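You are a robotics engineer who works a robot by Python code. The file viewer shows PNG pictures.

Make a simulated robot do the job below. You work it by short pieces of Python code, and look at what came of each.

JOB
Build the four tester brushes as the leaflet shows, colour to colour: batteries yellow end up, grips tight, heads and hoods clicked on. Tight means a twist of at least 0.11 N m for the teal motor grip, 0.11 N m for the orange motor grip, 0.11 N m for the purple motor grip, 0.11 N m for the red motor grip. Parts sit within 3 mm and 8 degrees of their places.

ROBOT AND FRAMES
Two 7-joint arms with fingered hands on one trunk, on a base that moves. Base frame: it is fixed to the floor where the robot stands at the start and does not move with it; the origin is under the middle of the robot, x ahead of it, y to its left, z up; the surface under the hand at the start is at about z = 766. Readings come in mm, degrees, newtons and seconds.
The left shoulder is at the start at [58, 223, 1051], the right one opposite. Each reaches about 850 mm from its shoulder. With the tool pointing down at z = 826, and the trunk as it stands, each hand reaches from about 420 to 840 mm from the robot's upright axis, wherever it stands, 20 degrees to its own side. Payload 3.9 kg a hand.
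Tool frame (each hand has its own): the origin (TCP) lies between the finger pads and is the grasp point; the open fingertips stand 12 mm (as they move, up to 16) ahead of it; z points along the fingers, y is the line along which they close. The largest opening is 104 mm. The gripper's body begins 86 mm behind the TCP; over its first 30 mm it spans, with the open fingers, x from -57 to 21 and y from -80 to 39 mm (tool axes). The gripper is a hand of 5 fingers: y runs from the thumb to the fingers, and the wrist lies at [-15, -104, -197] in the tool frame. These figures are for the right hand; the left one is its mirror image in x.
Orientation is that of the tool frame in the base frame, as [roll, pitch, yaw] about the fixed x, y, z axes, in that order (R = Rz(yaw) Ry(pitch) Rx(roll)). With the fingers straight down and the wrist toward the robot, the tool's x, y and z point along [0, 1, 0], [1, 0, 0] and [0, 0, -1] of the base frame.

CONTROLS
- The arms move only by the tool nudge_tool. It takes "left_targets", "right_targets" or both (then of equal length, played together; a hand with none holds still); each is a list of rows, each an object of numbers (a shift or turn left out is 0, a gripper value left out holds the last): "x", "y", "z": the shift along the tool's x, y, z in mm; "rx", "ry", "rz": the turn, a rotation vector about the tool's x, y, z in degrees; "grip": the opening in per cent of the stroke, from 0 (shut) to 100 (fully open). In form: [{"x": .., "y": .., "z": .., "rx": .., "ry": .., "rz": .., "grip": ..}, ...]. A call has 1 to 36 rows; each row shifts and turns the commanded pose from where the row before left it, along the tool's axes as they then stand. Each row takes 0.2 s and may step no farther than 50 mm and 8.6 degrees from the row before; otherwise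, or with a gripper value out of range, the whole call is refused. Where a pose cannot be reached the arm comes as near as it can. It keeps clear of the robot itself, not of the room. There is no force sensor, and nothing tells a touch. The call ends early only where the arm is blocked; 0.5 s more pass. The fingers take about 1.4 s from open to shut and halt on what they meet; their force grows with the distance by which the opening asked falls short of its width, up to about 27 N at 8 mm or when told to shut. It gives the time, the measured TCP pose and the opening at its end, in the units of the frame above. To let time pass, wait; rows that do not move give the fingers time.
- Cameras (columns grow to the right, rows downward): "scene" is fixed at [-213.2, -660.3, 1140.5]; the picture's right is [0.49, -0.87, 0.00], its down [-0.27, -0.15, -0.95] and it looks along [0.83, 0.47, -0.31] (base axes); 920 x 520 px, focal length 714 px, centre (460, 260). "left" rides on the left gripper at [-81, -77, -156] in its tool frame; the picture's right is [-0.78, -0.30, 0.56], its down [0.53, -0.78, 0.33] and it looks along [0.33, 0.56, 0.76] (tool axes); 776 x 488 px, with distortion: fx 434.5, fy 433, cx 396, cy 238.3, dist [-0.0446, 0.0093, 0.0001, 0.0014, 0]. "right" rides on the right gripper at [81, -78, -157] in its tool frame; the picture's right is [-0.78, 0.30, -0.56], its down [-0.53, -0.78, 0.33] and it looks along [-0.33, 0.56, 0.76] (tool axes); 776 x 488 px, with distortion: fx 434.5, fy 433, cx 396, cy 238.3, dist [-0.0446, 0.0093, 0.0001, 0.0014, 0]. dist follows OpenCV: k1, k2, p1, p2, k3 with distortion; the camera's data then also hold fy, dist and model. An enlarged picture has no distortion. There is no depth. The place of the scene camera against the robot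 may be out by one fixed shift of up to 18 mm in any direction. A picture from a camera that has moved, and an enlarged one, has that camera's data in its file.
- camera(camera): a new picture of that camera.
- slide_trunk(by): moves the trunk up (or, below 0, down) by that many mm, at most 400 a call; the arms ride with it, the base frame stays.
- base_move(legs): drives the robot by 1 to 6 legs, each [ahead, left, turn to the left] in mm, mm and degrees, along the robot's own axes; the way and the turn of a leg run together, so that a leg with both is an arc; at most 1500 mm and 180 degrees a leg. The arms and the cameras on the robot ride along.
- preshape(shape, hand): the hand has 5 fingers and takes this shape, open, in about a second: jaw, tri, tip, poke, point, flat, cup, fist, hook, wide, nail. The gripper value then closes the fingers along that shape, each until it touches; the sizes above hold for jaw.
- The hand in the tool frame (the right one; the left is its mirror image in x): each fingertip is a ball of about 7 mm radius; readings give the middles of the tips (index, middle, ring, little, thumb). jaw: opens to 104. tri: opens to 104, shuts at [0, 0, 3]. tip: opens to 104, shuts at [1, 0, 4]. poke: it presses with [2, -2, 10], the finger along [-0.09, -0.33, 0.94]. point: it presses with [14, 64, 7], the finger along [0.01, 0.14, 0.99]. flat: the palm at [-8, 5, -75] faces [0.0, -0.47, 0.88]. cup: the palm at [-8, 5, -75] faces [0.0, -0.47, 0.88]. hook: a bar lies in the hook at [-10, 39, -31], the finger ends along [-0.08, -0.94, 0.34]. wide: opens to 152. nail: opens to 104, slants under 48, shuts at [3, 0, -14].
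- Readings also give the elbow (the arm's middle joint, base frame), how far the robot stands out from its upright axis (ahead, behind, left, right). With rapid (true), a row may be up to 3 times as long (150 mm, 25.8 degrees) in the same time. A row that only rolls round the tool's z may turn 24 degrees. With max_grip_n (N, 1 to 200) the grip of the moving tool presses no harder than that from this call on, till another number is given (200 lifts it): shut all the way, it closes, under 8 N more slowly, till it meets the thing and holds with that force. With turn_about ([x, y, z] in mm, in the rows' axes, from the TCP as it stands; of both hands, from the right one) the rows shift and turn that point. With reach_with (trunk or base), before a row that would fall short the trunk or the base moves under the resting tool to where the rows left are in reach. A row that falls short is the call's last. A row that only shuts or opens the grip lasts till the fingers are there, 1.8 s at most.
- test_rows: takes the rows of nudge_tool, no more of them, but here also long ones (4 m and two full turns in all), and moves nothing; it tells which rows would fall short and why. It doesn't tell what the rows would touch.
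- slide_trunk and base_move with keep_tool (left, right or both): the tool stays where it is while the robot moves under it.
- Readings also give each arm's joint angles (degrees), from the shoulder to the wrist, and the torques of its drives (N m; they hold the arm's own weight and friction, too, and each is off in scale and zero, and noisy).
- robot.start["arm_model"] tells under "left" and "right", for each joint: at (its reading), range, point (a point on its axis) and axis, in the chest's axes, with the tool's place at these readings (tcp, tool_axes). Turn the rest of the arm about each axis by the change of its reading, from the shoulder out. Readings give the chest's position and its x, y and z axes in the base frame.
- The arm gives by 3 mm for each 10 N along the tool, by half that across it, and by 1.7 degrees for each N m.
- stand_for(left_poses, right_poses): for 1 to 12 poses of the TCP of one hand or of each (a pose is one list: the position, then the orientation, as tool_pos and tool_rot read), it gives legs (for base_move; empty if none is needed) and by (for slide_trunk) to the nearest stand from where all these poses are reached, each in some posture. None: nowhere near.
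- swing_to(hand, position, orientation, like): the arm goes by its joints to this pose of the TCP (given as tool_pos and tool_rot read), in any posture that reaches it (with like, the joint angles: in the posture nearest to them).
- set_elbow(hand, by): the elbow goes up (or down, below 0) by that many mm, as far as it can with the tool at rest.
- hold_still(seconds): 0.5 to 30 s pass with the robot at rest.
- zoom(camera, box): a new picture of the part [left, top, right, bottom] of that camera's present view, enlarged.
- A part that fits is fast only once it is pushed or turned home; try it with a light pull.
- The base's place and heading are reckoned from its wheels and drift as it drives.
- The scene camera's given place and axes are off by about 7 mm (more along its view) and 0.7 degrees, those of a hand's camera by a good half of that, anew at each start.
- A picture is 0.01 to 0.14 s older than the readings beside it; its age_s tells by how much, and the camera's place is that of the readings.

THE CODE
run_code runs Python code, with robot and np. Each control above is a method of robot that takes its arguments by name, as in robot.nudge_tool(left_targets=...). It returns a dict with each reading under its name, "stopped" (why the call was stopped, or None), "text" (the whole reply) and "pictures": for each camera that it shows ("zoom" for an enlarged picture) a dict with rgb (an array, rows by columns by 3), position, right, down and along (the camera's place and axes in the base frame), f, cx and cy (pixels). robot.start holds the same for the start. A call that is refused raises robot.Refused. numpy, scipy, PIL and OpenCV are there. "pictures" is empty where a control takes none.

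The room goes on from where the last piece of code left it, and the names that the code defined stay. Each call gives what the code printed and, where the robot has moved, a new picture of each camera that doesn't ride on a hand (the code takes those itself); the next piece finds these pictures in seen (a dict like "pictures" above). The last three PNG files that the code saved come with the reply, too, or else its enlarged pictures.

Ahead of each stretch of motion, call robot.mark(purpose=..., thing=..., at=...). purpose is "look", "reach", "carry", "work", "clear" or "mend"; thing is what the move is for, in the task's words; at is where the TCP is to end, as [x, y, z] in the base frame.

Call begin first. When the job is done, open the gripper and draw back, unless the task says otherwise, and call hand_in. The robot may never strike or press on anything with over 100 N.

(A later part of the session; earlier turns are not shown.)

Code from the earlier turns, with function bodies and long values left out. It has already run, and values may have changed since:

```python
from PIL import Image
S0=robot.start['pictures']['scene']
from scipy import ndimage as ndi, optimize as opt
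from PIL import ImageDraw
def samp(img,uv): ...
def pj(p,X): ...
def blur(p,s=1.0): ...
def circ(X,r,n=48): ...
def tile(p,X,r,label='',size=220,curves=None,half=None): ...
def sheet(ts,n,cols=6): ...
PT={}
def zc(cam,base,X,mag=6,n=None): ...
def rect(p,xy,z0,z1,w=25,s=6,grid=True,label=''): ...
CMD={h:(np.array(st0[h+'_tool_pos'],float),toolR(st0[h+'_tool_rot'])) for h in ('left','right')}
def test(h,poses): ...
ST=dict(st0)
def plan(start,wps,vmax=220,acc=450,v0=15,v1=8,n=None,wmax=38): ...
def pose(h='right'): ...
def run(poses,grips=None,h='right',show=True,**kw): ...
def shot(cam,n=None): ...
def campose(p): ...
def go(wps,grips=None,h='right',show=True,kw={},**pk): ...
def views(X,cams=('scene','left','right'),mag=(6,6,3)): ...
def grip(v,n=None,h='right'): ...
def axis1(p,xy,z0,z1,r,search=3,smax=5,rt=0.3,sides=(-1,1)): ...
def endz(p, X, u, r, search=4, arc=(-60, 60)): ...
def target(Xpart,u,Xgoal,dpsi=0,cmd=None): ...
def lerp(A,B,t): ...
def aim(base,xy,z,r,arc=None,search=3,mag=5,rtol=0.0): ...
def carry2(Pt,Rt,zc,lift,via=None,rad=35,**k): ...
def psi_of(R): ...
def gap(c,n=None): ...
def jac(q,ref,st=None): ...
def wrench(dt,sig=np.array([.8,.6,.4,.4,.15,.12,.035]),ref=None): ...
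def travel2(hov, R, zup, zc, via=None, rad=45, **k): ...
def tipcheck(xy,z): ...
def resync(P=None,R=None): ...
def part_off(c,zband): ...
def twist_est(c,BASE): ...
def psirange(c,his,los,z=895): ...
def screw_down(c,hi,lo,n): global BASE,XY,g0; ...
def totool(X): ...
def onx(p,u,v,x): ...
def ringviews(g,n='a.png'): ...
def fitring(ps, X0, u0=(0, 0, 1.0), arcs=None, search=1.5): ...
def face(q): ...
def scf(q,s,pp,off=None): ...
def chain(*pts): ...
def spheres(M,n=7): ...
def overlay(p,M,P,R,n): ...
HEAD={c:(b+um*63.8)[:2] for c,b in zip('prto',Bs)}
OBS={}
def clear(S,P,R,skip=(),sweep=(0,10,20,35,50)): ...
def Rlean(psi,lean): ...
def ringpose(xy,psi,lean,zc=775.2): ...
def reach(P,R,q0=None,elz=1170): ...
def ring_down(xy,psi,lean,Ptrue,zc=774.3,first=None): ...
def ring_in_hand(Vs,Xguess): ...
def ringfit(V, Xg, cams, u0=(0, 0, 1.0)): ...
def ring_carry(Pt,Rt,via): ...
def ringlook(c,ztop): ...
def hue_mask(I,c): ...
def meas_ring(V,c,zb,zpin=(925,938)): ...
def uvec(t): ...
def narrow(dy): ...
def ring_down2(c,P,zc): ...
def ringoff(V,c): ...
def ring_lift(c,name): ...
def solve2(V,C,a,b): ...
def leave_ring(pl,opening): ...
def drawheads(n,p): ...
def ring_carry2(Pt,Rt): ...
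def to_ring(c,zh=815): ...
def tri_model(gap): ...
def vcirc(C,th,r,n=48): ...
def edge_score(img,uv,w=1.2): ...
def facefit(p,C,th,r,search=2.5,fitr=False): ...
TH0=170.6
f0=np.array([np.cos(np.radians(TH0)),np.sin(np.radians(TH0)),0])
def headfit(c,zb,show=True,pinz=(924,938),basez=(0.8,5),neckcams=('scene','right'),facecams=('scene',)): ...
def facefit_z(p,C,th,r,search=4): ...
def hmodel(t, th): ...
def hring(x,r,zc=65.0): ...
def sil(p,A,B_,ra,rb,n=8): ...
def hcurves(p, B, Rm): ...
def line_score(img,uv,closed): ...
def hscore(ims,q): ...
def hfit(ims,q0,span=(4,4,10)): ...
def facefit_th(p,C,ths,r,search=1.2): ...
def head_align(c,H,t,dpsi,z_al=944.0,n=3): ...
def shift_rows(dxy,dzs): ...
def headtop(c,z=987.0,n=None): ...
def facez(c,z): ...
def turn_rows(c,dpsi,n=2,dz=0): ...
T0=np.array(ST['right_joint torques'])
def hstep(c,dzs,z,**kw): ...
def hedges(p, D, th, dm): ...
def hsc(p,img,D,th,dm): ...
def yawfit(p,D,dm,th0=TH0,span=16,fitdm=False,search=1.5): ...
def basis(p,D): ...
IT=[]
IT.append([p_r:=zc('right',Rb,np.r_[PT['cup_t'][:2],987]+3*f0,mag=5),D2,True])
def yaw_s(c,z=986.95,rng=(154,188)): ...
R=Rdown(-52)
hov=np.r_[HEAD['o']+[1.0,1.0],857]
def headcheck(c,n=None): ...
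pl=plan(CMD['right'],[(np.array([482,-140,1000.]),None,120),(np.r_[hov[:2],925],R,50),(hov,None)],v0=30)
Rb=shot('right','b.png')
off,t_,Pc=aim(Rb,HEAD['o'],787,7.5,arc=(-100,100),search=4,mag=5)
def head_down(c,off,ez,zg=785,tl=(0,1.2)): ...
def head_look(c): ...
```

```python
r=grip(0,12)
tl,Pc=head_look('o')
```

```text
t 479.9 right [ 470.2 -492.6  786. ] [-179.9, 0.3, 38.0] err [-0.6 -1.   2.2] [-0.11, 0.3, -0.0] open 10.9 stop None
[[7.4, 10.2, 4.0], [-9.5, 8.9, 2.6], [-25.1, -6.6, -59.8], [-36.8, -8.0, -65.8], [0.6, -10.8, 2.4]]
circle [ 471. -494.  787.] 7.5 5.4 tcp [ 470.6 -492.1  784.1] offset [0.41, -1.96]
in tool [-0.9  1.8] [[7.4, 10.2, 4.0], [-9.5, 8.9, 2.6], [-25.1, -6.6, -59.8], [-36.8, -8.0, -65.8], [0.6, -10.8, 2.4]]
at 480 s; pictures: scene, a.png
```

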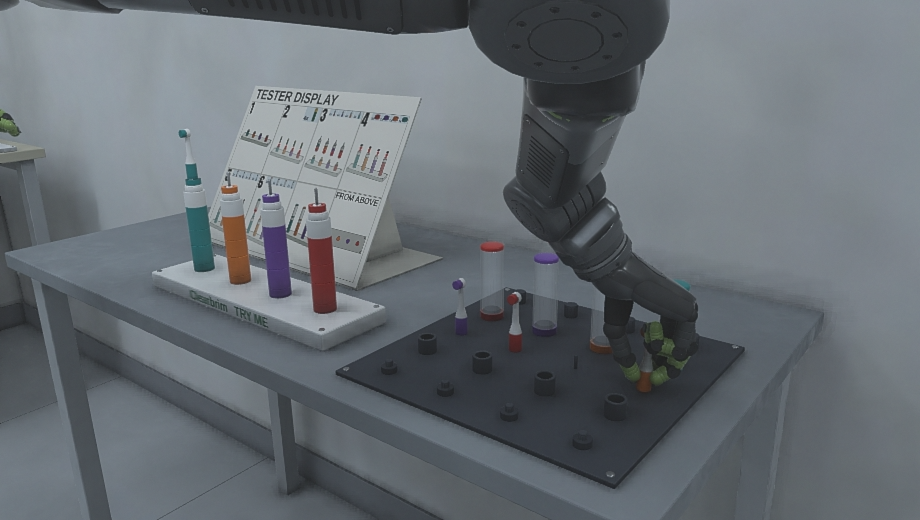

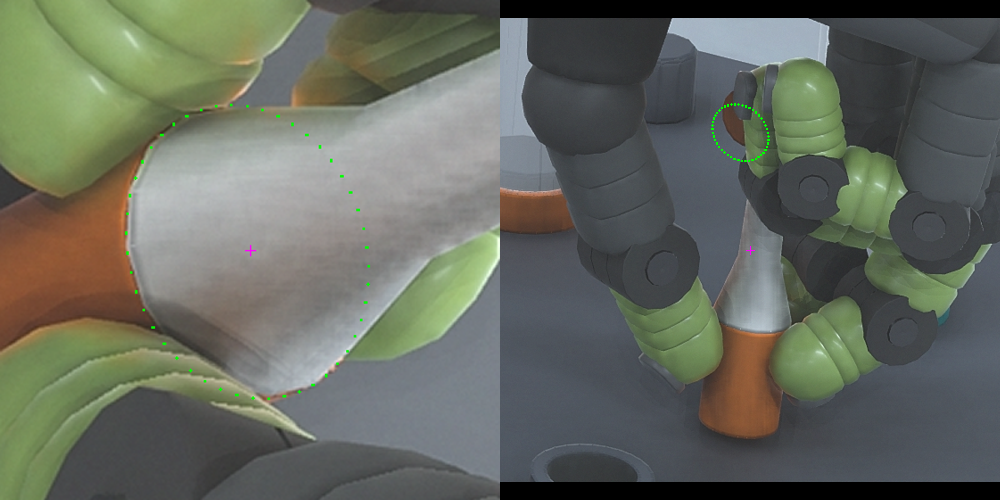

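```python
OBS.pop('head_o',None)
C=PT['cup_o'][:2]
print(clear(tri_model(36),np.r_[C,936],CMD['right'][1],skip=('brush_o',)))
Pt=np.r_[C-CMD['right'][1][:2,:2]@np.array([-0.5,0.6]),946.5+18.3-1.5]
robot.mark(purpose='carry',thing='orange head',at=[float(C[0]),float(C[1]),940.5])
pl=carry2(Pt,CMD['right'][1],984,32,rad=95)
r=run(pl)
print(ST['right_joint angles'])
X=np.r_[C,972]
V=views(X,mag=(5,4,2.5))
sheet([tile(p,X,36,size=560,curves=[]) for p in V.values()],'a.png')
```

```text
(46.3, 'brush_p')
t 485.2 right [490.3  92.7 966.8] [-179.9, 0.3, 38.0] err [1.9 0.6 3.5] [-0.11, 0.3, -0.0] open 8.3 stop None
[94.0, -13.6, -98.7, 64.9, 67.4, -106.3, 127.6]
at 485 s; pictures: scene, a.png
```

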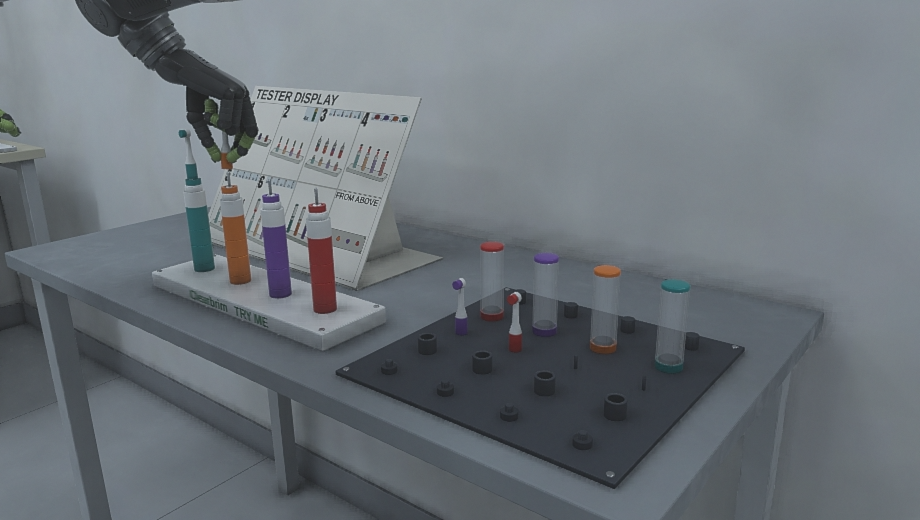

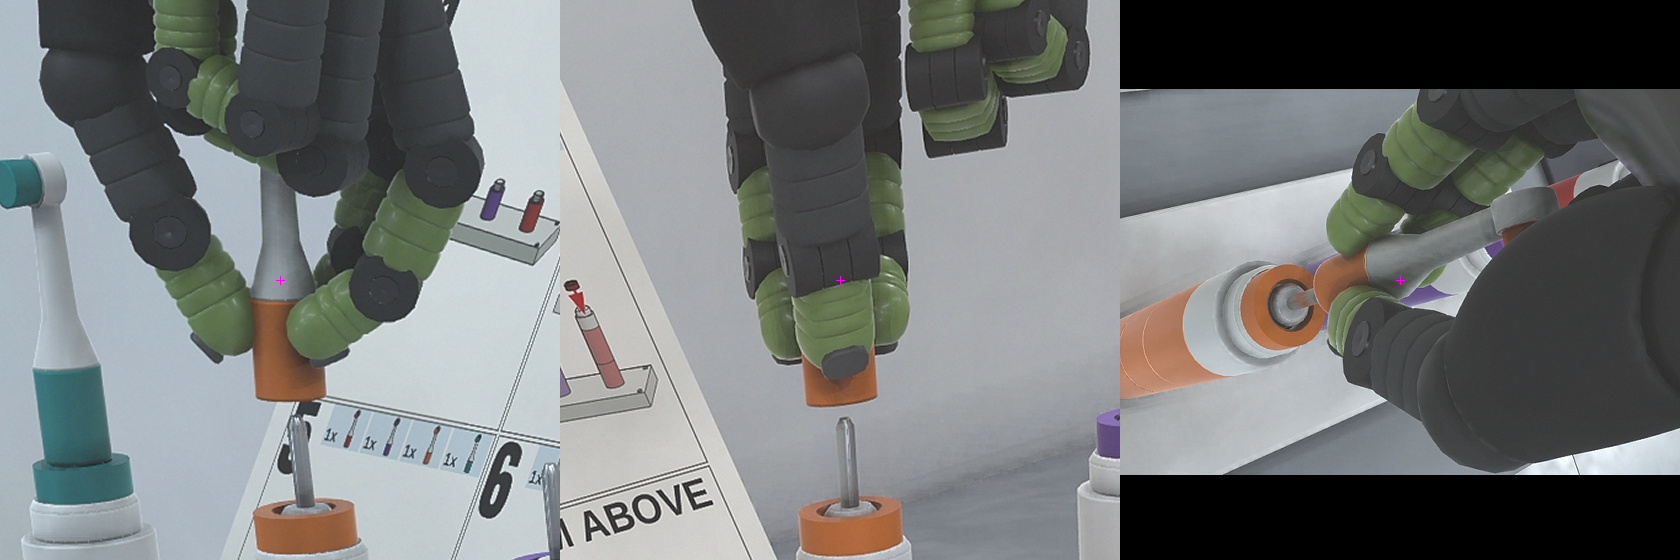

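```python
print(ST["right joints allow a turn about the tool's z of"], [ (j['range']) for j in robot.start['arm_model']['right']['joints']] if 'joints' in robot.start['arm_model']['right'] else robot.start['arm_model']['right'].keys())
def headfit2(c,zb,pinz=(924,938),basez=(0.8,5),neckz=(35,46)):
    C=PT['cup_'+c][:2]; X=np.r_[C,zb+8]
    V=views(X,cams=('scene','left'),mag=(6,6)); a={}; cur={k:[] for k in V}
    for k in ('scene','left'):
        p=V[k]; fp=axis1(p,C,*pinz,2.0,search=3,smax=0,rt=.2) if pinz else axis1(p,C,886,901,14.85,search=3,smax=0,rt=.2)
        fb=axis1(p,C,zb+basez[0],zb+basez[1],7.45,search=5,smax=0,rt=.1)
        ze=endz(p,np.r_[C,zb]+fb['e']*fb['q'][0],np.array([0,0,1.]),7.4,search=3.5,arc=(-70,70))
        a[k]=fb['q'][0]-fp['q'][0]; cur[k]+=fb['edges']+fp['edges']
        print(k,'ref',fp['q'].round(2).tolist(),'base',fb['q'].round(2).tolist(),'zb',round(ze,2))
        if k=='scene': zs_=ze; base_s=fb['q'][0]
    d=solve2(V,np.r_[C,zb],a['scene'],a['left'])
    ps=zc('scene',S0,np.r_[C,zb+30]); fn=axis1(ps,C,zs_+neckz[0],zs_+neckz[1],3.8,search=6,smax=0,rt=.3)
    t_s=np.degrees((fn['q'][0]-base_s)/(np.mean(neckz)-np.mean(basez)))
    print('offset base-pin',d.round(2).tolist(),'scene tilt',round(t_s,2),'e',fn['e'].round(2))
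    ts=[tile(V[k],np.r_[C,zb-6],16,size=400,curves=cur[k]) for k in ('scene','left')]+[tile(ps,np.r_[C,zb+30],18,size=400,curves=fn['edges'])]
    return dict(V=V,d=d,zb=zs_,t_s=t_s,e_s=fn['e'],ts=ts)
H=headfit2('o',946.5); sheet(H['ts'],'a.png')
Rb=shot('right'); Pc,Rc=campose(Rb)
zt=Pc[2]+(H['zb']+21.3-pose()[0][2])
off,t_,Pc=aim(Rb,Pc[:2],zt,7.5,arc=(-60,60),search=3,mag=4); print('in tool',Rc[:2,:2].T@off)
B=np.r_[Pc[:2]+off,zt]
pr=zc('right',Rb,B+[0,0,22],mag=2.5)
fn=axis1(pr,B,zt+15,zt+31,3.7,search=4,smax=0,rt=.3); print('neck right',fn['q'],fn['e'],'tilt',np.degrees(fn['q'][0]/23))
pd=zc('right',Rb,B+[0,0,43.7]+np.r_[Rc[:2,1],0]*3,mag=5)
sheet([tile(pr,B+[0,0,22],18,size=600,curves=fn['edges']+[circ(B,7.5)]),tile(pd,B+[0,0,43.7]+np.r_[Rc[:2,1],0]*3,8,size=600,curves=[])],'b.png')
```

```text
[20.0, -200.0] dict_keys(['at', 'range', 'point', 'axis', 'slides', 'tcp', 'tool_axes'])
scene ref [-0.05, 0.0, 1.95] base [-0.28, 0.0, 7.4] zb 946.4
left ref [-0.88, 0.0, 1.75] base [-1.3, 0.0, 7.3] zb 945.7
offset base-pin [0.15, 0.5] scene tilt 2.74 e [ 0.7 -0.7  0. ]
circle [491.3  88.3 967.6] 7.5 4.9 tcp [491.2  91.1 966.7] offset [0.12, -2.74]
in tool [-1.6  2.2]
neck right [-0.9  0.   3.6] [-1.   0.1  0. ] tilt -2.2420087635553956
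at 485 s; pictures: a.png, b.png
```

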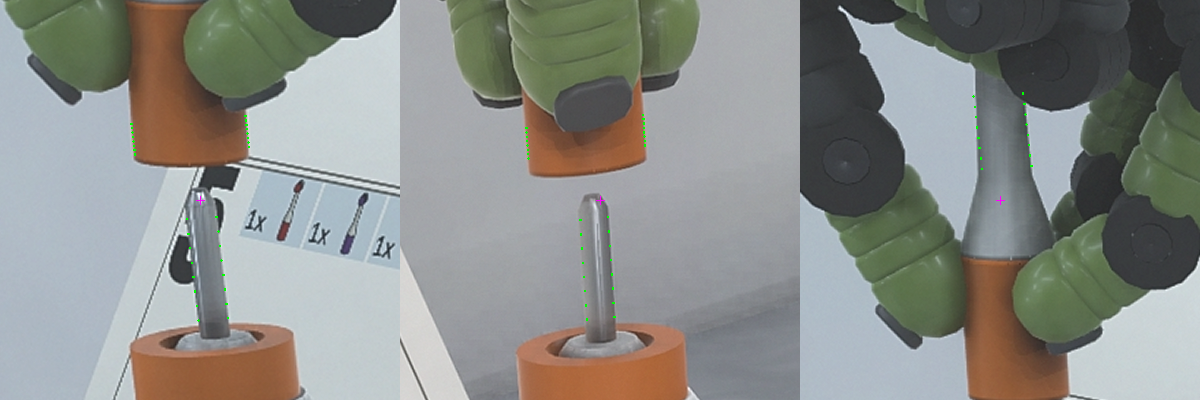

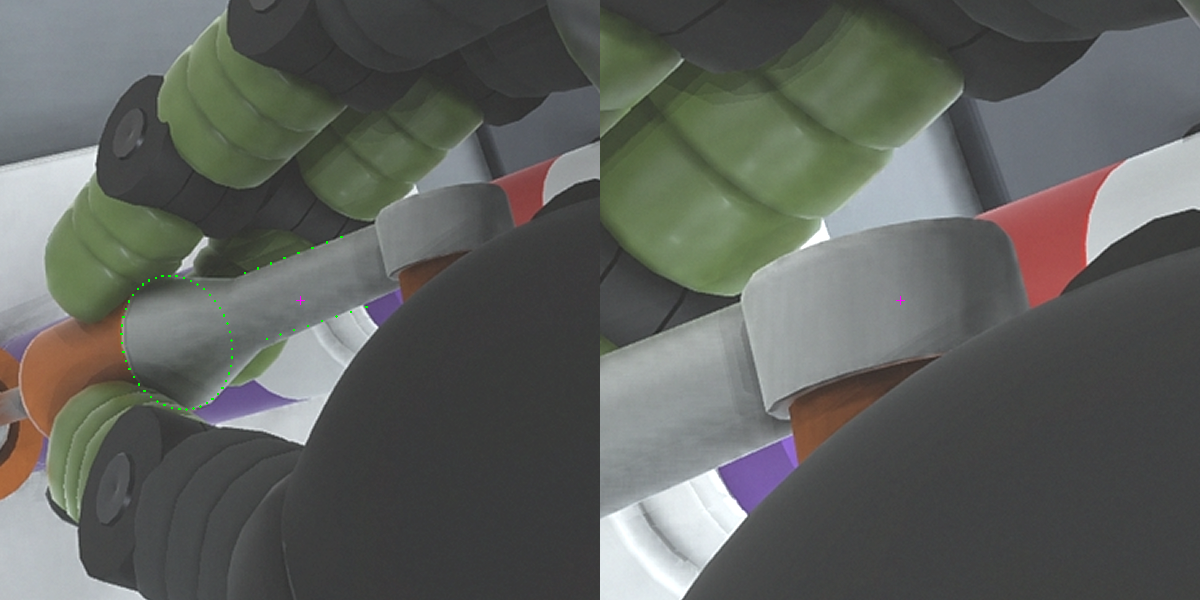

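```python
def discurves(p,D,Rm,dm=(2.65,5.6,-2.75,6.1)):
    f,e,zz=Rm[:,0],Rm[:,1],Rm[:,2]; v=p['position']-D; v/=np.linalg.norm(v); a0=np.arctan2(v@zz,v@e)
    def arc(x,r,a,b,n): t=a0+np.radians(np.linspace(a,b,n)); return D+x*f+r*(np.cos(t)[:,None]*e+np.sin(t)[:,None]*zz)
    return [arc(dm[0],dm[1],-70,70,24),arc(dm[2],dm[3],-70,70,24)]
def thumbmask(p):
    g=blur(p,2).astype(float); dark=(g.max(-1)<62)&((g.max(-1)-g.min(-1))<10); lab,n=ndi.label(ndi.binary_opening(dark,iterations=3))
    k=lab[-20,int(lab.shape[1]*0.75)]; return ndi.binary_dilation(lab==k,iterations=8) if k else np.zeros_like(dark)
def discfit(p,D,t,ths=np.arange(152,190,1.5),search=2.5):
    img=blur(p,1.5); M=thumbmask(p); e1,e2=basis(p,D); out=[]; q0=np.zeros(2); g=np.arange(-search,search+.01,.1)
    for th in ths:
        cs=discurves(p,D,hmodel(t,th)); uv=[pj(p,c) for c in cs]; N=[]
        for u in uv: tt=np.gradient(u,axis=0); n=np.c_[tt[:,1],-tt[:,0]]; N.append(n/np.linalg.norm(n,axis=1,keepdims=True))
        k=len(uv[0]); uv=np.concatenate(uv); N=np.concatenate(N); J=np.array([pj(p,D+e1)-pj(p,D),pj(p,D+e2)-pj(p,D)]).reshape(2,2)
        def sc(Q):
            U=uv[None]+(Q@J)[:,None]; s=np.sqrt(np.linalg.norm(samp(img,U+1.8*N)-samp(img,U-1.8*N),axis=-1))
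            ok=~M[np.clip(U[...,1].round().astype(int),0,M.shape[0]-1),np.clip(U[...,0].round().astype(int),0,M.shape[1]-1)]
            return ((s*ok)[:,:k].sum(1)/np.maximum(ok[:,:k].sum(1),8)+(s*ok)[:,k:].sum(1)/np.maximum(ok[:,k:].sum(1),8))/2
        Q=np.array(np.meshgrid(g,g)).reshape(2,-1).T; q=Q[sc(Q).argmax()]; Q=q+np.array(np.meshgrid(np.arange(-.1,.11,.02),np.arange(-.1,.11,.02))).reshape(2,-1).T; v=sc(Q); q=Q[v.argmax()]
        out.append((v.max(),th,D+q[0]*e1+q[1]*e2))
    s=np.array([o[0] for o in out]); w=np.exp((s-s.max())/0.1); th=float(w@ths/w.sum()); b=out[int(s.argmax())]
    print([(float(o[1]),round(float(o[0]),2)) for o in out[::2]])
    return th,tile(p,b[2],7,size=600,curves=discurves(p,b[2],hmodel(t,b[1])),label='%.1f'%th)
tt=np.linalg.solve([H['e_s'][:2],fn['e'][:2]],[H['t_s'],np.degrees(fn['q'][0]/23)]); print('tilt',tt)
D=B+43.7*uvec(tt)
th,t_=discfit(pd,D,tt); print(th); sheet([t_],'a.png')
```

```text
tilt [ 2.  -1.9]
[(152.0, 4.79), (155.0, 4.86), (158.0, 4.98), (161.0, 5.59), (164.0, 5.76), (167.0, 5.59), (170.0, 4.78), (173.0, 4.07), (176.0, 4.02), (179.0, 3.97), (182.0, 3.78), (185.0, 3.71), (188.0, 3.67)]
163.891408993918
at 485 s; pictures: a.png
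```

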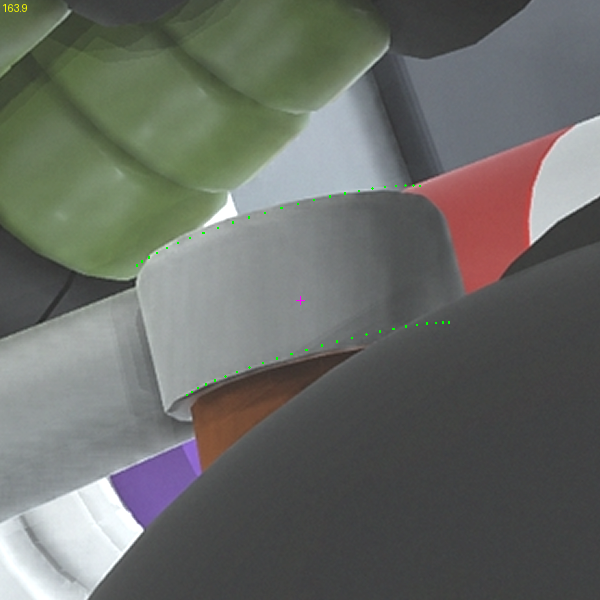

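```python
Dt=IT[4][1]
th_,t1=discfit(p_r,Dt,(0.2,-0.2)); print('teal (true about 167):',th_)
def flat(p,D,Rm,s=36):
    # picture laid on the plane through the axis f, square to the view
    f=Rm[:,0]; v=p['position']-D; v/=np.linalg.norm(v); e=np.cross(v,f); e/=np.linalg.norm(e)
    a=np.arange(-8*s,8*s+1)/s; b=np.arange(-5*s,11*s+1)/s
    I=samp(p['rgb'].astype(np.float32),pj(p,D+a[None,:,None]*e+b[:,None,None]*f))
    im=Image.fromarray(np.clip(I*1.7,0,255).astype(np.uint8)); d=ImageDraw.Draw(im)
    for i in range(-8,9):
        for j in range(-5,12): d.ellipse([(i+8)*s-1,(j+5)*s-1,(i+8)*s+1,(j+5)*s+1],fill=(255,0,255) if i==0 or j==0 else (0,255,0))
    d.text((3,3),'v.f %.3f'%(v@f),fill=(255,255,0)); return im
sheet([flat(p_r,Dt,hmodel((0.2,-0.2),167)),flat(pd,D,hmodel(tt,164)),flat(pd,D,hmodel(tt,170.6))],'a.png')
```

```text
[(152.0, 2.56), (155.0, 2.66), (158.0, 2.94), (161.0, 3.14), (164.0, 3.46), (167.0, 3.82), (170.0, 3.6), (173.0, 3.41), (176.0, 3.41), (179.0, 3.32), (182.0, 3.16), (185.0, 2.98), (188.0, 2.71)]
teal (true about 167): 167.60616458513095
at 485 s; pictures: a.png
```

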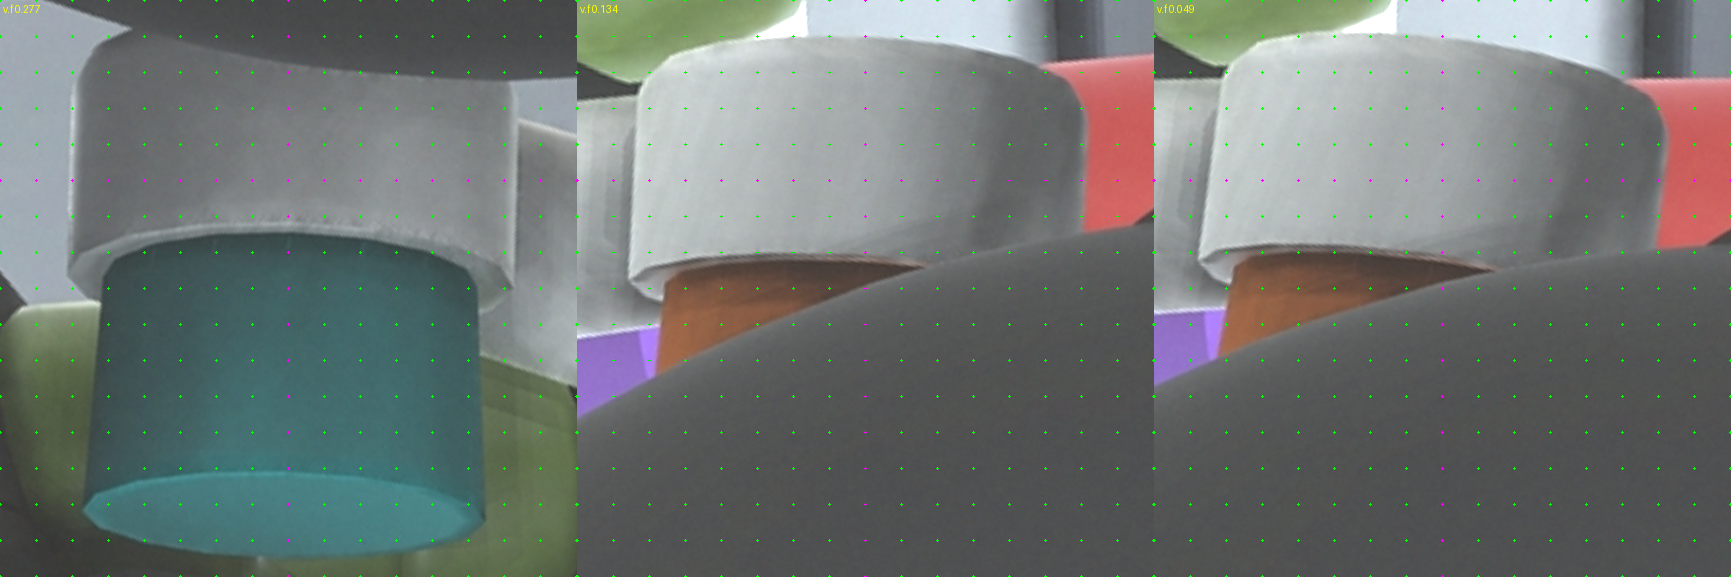

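```python
def head_align(c,H,t,dpsi,z_al=944.0,n=3):
    C=PT['cup_'+c][:2]; u=uvec(np.array(t,float)); X=np.r_[C+H['d']-3*u[:2],H['zb']]
    A=CMD['right']; B_=target(X,u,np.r_[C,z_al],dpsi)
    pl=[lerp(A,B_,t_) for t_ in (1-np.cos(np.linspace(0,1,n+1)[1:]*np.pi))/2]
    tx=test('right',pl+[(B_[0]-[0,0,32],B_[1])])['text']
    if 'every row' not in tx: print(tx); raise Exception('reach')
    return run(pl)
def head_rc(H,th0=TH0,tguess=None):
    Rb=shot('right'); Pc,Rc=campose(Rb); zt=Pc[2]+(H['zb']+21.3-pose()[0][2])
    off,t_,Pc=aim(Rb,Pc[:2],zt,7.5,arc=(-60,60),search=3,mag=4); B=np.r_[Pc[:2]+off,zt]
    pr=zc('right',Rb,B+[0,0,22],mag=2.5); fn=axis1(pr,B,zt+15,zt+31,3.7,search=4,smax=0,rt=.3)
    tt=np.linalg.solve([H['e_s'][:2],fn['e'][:2]],[H['t_s'],np.degrees(fn['q'][0]/23)]); print('tilt',tt.round(2))
    D=B+43.7*uvec(tt); pd=zc('right',Rb,D+2*f0,mag=5); th,t2=discfit(pd,D,tt); print('facing',round(th,1))
    sheet([tile(pr,B+[0,0,22],18,size=577,curves=fn['edges']+[circ(B,7.5)]),flat(pd,D,hmodel(tt,th)),flat(pd,D,hmodel(tt,TH0))],'b.png')
    return tt,th
r=head_align('o',H,tt,7.5,z_al=944.5)
H=headfit2('o',944.5); sheet(H['ts'],'a.png')
tt,th=head_rc(H)
```

```text
t 486.2 right [489.1  91.6 963.1] [177.2, -0.1, 45.4] err [ 1.5 -0.4  1.7] [-0.27, 0.15, -0.11] open 8.3 stop None
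scene ref [-0.05, 0.0, 1.95] base [0.05, 0.0, 7.45] zb 943.3
left ref [-1.23, 0.0, 1.85] base [-0.6, 0.0, 7.35] zb 943.0
offset base-pin [-0.37, -0.55] scene tilt -0.15 e [ 0.7 -0.7  0. ]
circle [489.5  89.8 965.8] 7.5 4.9 tcp [489.2  92.  964.2] offset [0.29, -2.15]
tilt [0.4 0.6]
[(152.0, 5.01), (155.0, 5.12), (158.0, 5.19), (161.0, 5.34), (164.0, 5.53), (167.0, 5.8), (170.0, 6.22), (173.0, 6.25), (176.0, 5.99), (179.0, 5.67), (182.0, 5.17), (185.0, 4.55), (188.0, 4.29)]
facing 171.8
at 486 s; pictures: scene, a.png, b.png
```

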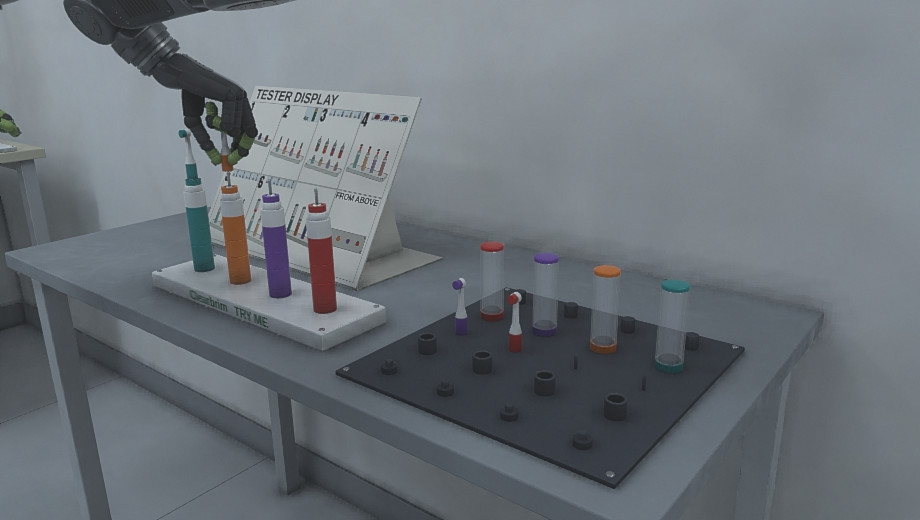

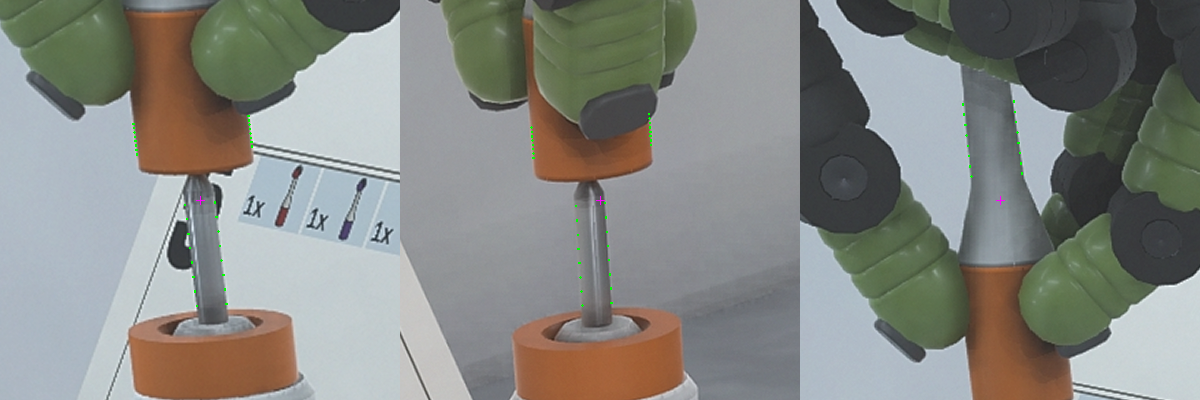

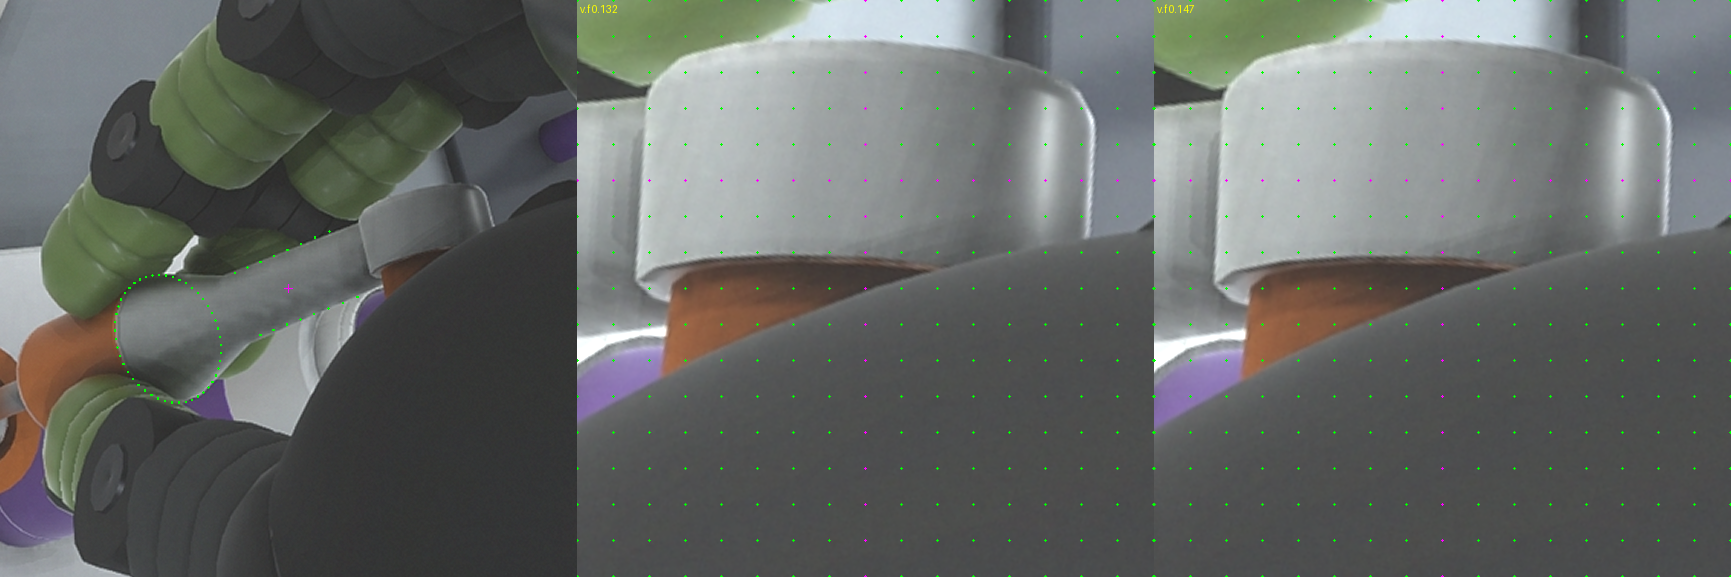

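```python
def basez(c,zb):
    # height of the head's bottom from the colour edge at the top of its base
    C=PT['cup_'+c][:2]; p=zc('scene',S0,np.r_[C,zb+12]); I,a,z,e=rect(p,C,zb+12,zb+30,w=3,s=10,grid=False)
    m=ndi.gaussian_filter1d(I.mean(1),1.5,axis=0); sat=(m.max(1)-m.min(1))/m.max(1); g=np.gradient(sat); i=g.argmax()
    d=np.linalg.norm(C-p['position'][:2]); zz=z[i]+7.4*(p['position'][2]-z[i])/d
    return round(zz-21.3,2),tile(p,np.r_[C,zb+8],16,size=400,curves=[])
def hstep2(c,dzs,zb,dxy=(0,0),**kw):
    r=run(shift_rows(dxy,dzs),show=False,**kw)
    o=basez(c,zb); w=wrench(np.array(ST['right_joint torques'])-T0)[0]
    print('cmd',CMD['right'][0][2].round(1),'err',(pose()[0]-CMD['right'][0]).round(1).tolist(),'zb',o[0],'w',np.round(w,2).tolist(),ST['right_fingertips'][:2],ST['right_fingertips'][4]); return o
print('teal seated',basez('t',922)[0],'orange now',basez('o',943.3)[0],CMD['right'][0])
T0=np.array(ST['right_joint torques'])
robot.mark(purpose='work',thing='orange head',at=[488,92,940])
o=hstep2('o',[-0.2,-1.0,-2.5,-5,-9,-13,-16],928,dxy=(0.3,0.45)); sheet([o[1]],'a.png')
```

```text
teal seated 922.55 orange now 944.28 [487.6  92.  961.4]
cmd 945.4 err [0.6, -0.1, 4.0] zb 930.39 w [1.64, -0.23, -4.53, -0.05, -0.02, 0.07] [[9.1, 7.8, 4.2], [-8.7, 9.1, 3.2]] [1.4, -11.2, 2.3]
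at 488 s; pictures: scene, a.png
```

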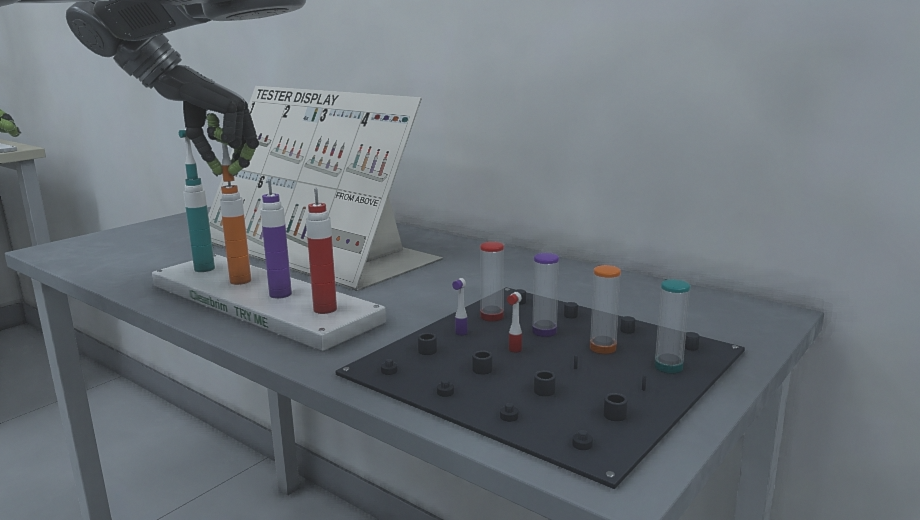

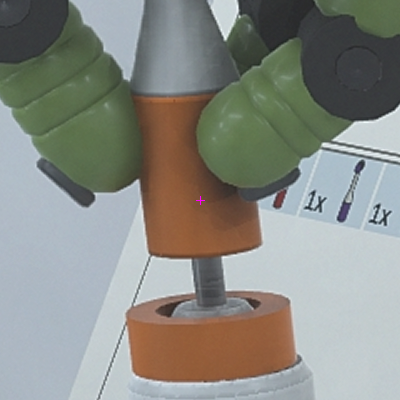

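```python
def facing_rc(c,zb,t=(0,0)):
    Rb=shot('right'); Pc,Rc=campose(Rb); zt=Pc[2]+(zb+21.3-pose()[0][2])
    off,t_,Pc=aim(Rb,Pc[:2],zt,7.5,arc=(-60,60),search=3,mag=4); B=np.r_[Pc[:2]+off,zt]
    D=B+43.7*uvec(np.array(t,float)); pd=zc('right',Rb,D+2*f0,mag=5); th,t2=discfit(pd,D,t); print('facing',round(th,1))
    return th,[t2.resize((577,577)),flat(pd,D,hmodel(t,TH0))]
H=headfit2('o',929.6,pinz=None); sheet(H['ts'],'a.png')
tt,th=head_rc(H)
```

```text
scene ref [-0.1, 0.0, 14.9] base [-0.05, 0.0, 7.45] zb 929.5
left ref [-0.88, 0.0, 14.75] base [-0.92, 0.0, 7.3] zb 928.6
offset base-pin [0.07, -0.0] scene tilt -0.23 e [ 0.7 -0.7  0. ]
circle [489.8  89.3 948.4] 7.5 4.7 tcp [489.2  91.2 947. ] offset [0.53, -1.92]
tilt [1.  1.4]
[(152.0, 5.33), (155.0, 5.34), (158.0, 5.7), (161.0, 6.38), (164.0, 7.43), (167.0, 7.39), (170.0, 6.93), (173.0, 6.07), (176.0, 5.64), (179.0, 4.89), (182.0, 4.53), (185.0, 4.31), (188.0, 4.41)]
facing 165.5
at 488 s; pictures: a.png, b.png
```

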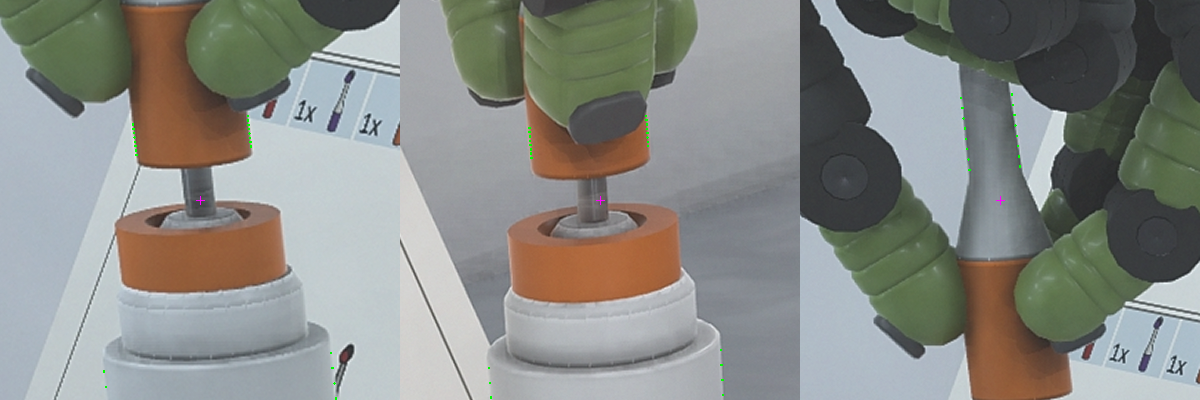

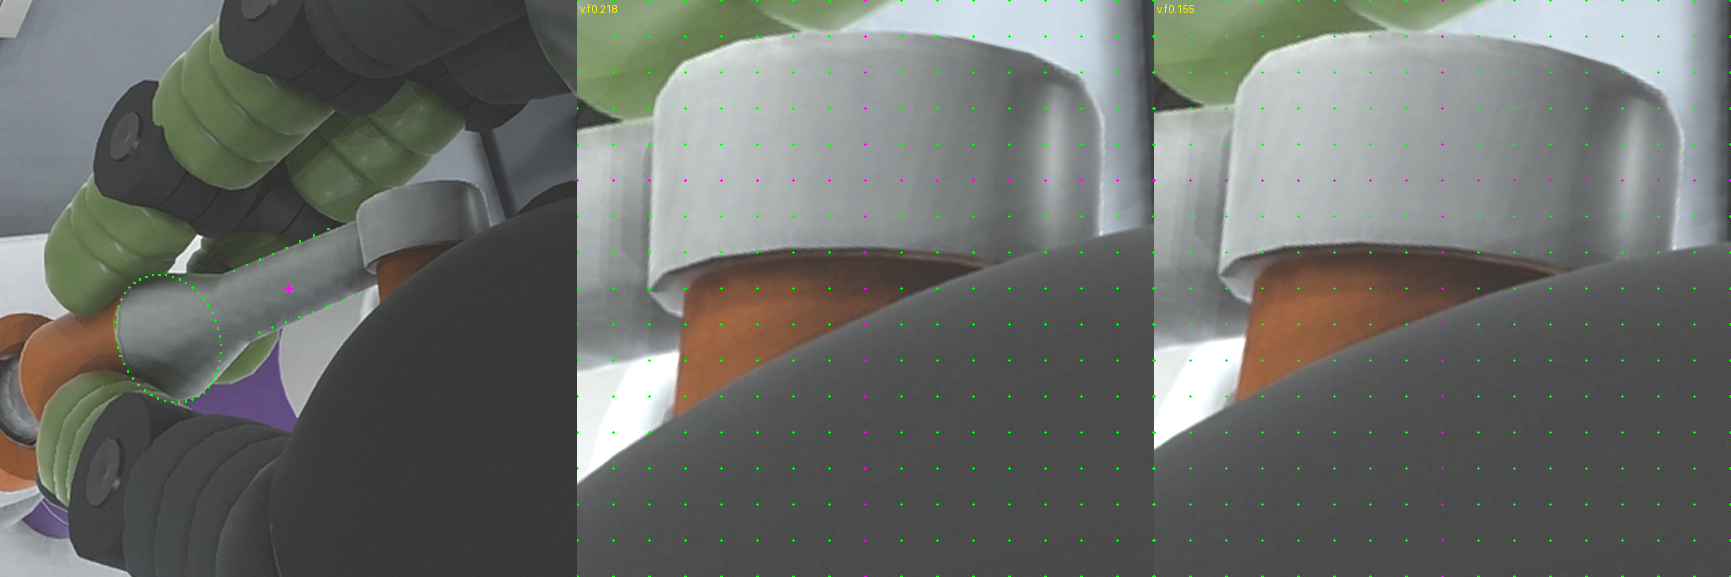

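```python
r=run(turn_rows('o',5.5,2,dz=-2.0))
o=basez('o',928); print(o[0])
th,ts=facing_rc('o',o[0]-0.7,(0.3,0.5)); sheet(ts,'a.png')
```

```text
t 489.0 right [489.6  92.2 946.4] [177.1, 0.0, 50.7] err [ 1.7 -0.3  3. ] [-0.43, 0.1, -0.31] open 9.0 stop None
928.7
circle [490.1  90.9 949.5] 7.5 4.7 tcp [489.4  92.1 946.6] offset [0.63, -1.21]
[(152.0, 4.85), (155.0, 5.06), (158.0, 5.14), (161.0, 5.59), (164.0, 6.2), (167.0, 7.21), (170.0, 7.32), (173.0, 6.9), (176.0, 6.0), (179.0, 5.65), (182.0, 5.44), (185.0, 5.33), (188.0, 5.02)]
facing 169.0
at 489 s; pictures: scene, a.png
```

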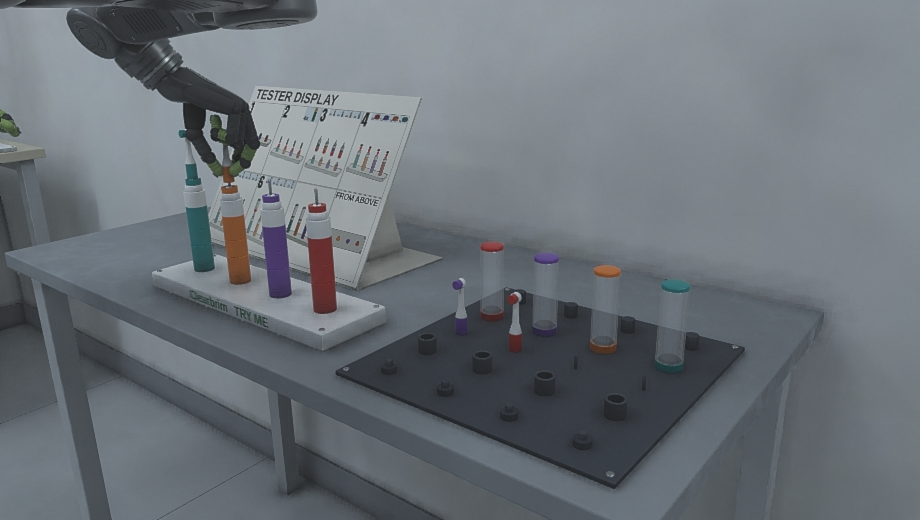

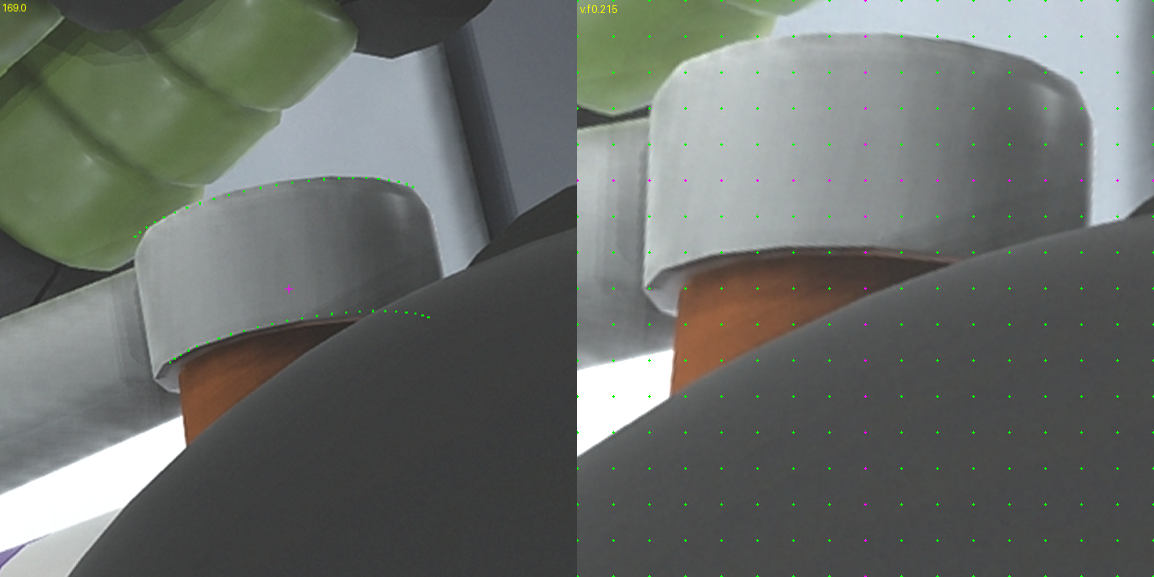

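```python
o=hstep2('o',[-1.5,-4,-7,-10,-12.5,-13.8],922)
th,ts=facing_rc('o',o[0]-0.7); sheet([o[1].resize((577,577))]+ts,'a.png')
```

```text
cmd 929.6 err [-0.6, -0.6, 9.0] zb 922.45 w [-0.83, 1.62, -13.69, -0.03, -0.03, 0.06] [[8.6, 8.0, 4.0], [-8.7, 9.1, 3.2]] [-0.4, -11.6, 2.2]
circle [489.9  91.4 943.4] 7.5 5.2 tcp [489.2  92.8 938.9] offset [0.65, -1.42]
[(152.0, 4.86), (155.0, 5.1), (158.0, 5.16), (161.0, 5.2), (164.0, 5.63), (167.0, 6.59), (170.0, 7.24), (173.0, 7.0), (176.0, 6.33), (179.0, 5.72), (182.0, 5.44), (185.0, 5.15), (188.0, 4.93)]
facing 170.3
at 490 s; pictures: scene, a.png
```

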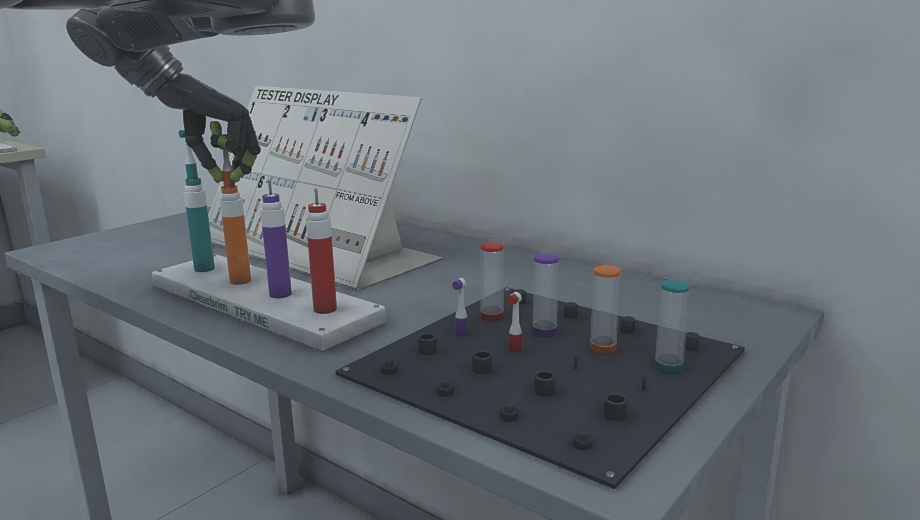

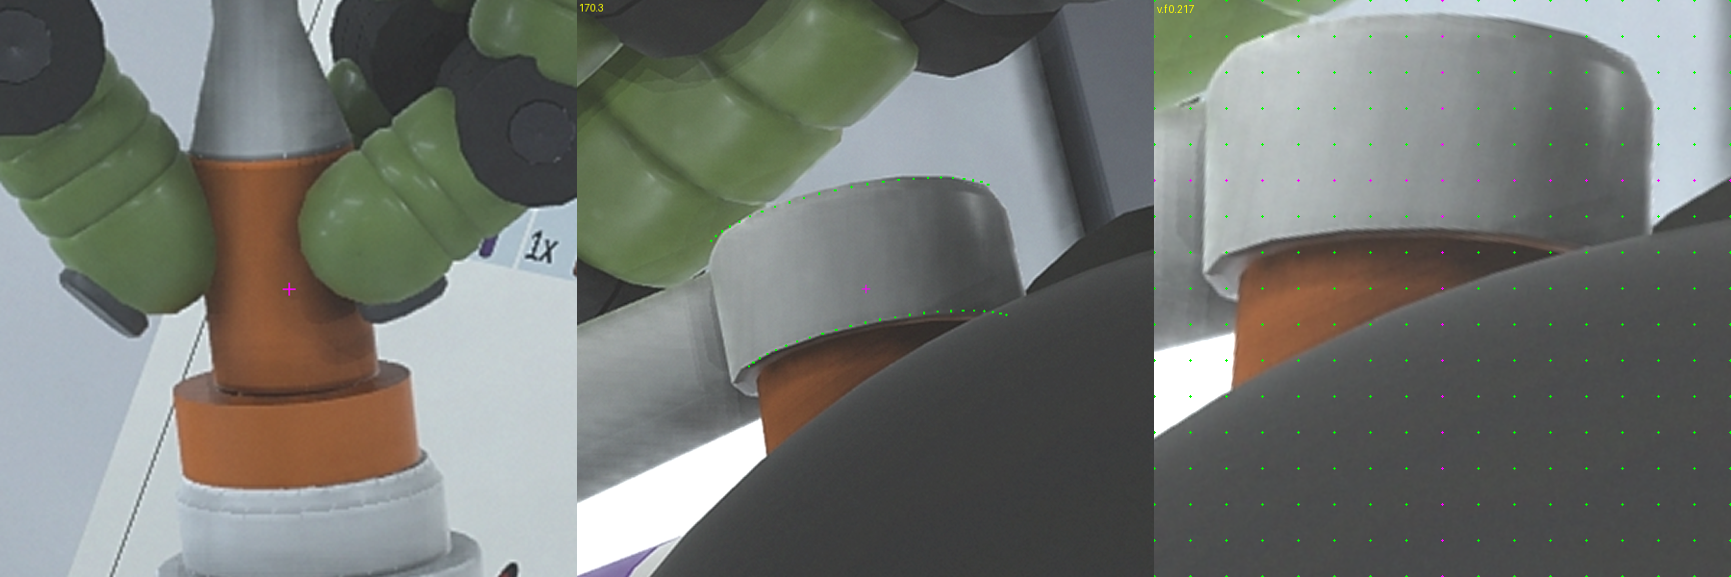

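```python
o=hstep2('o',[3.5,7.5,9.8],922)
th,ts=facing_rc('o',o[0]-0.7); sheet([o[1].resize((577,577))]+ts,'a.png')
```

```text
cmd 939.4 err [1.2, -0.2, 1.9] zb 922.35 w [-0.81, -0.23, 0.31, 0.01, -0.01, 0.14] [[8.6, 8.0, 4.0], [-7.6, 10.0, 3.1]] [-0.4, -11.6, 2.2]
circle [490.9  89.1 941.6] 7.5 4.7 tcp [490.3  91.5 939.9] offset [0.59, -2.32]
[(152.0, 4.91), (155.0, 5.2), (158.0, 5.3), (161.0, 5.3), (164.0, 5.48), (167.0, 5.79), (170.0, 6.78), (173.0, 6.94), (176.0, 6.61), (179.0, 6.02), (182.0, 5.79), (185.0, 5.35), (188.0, 4.98)]
facing 172.6
at 491 s; pictures: scene, a.png
```

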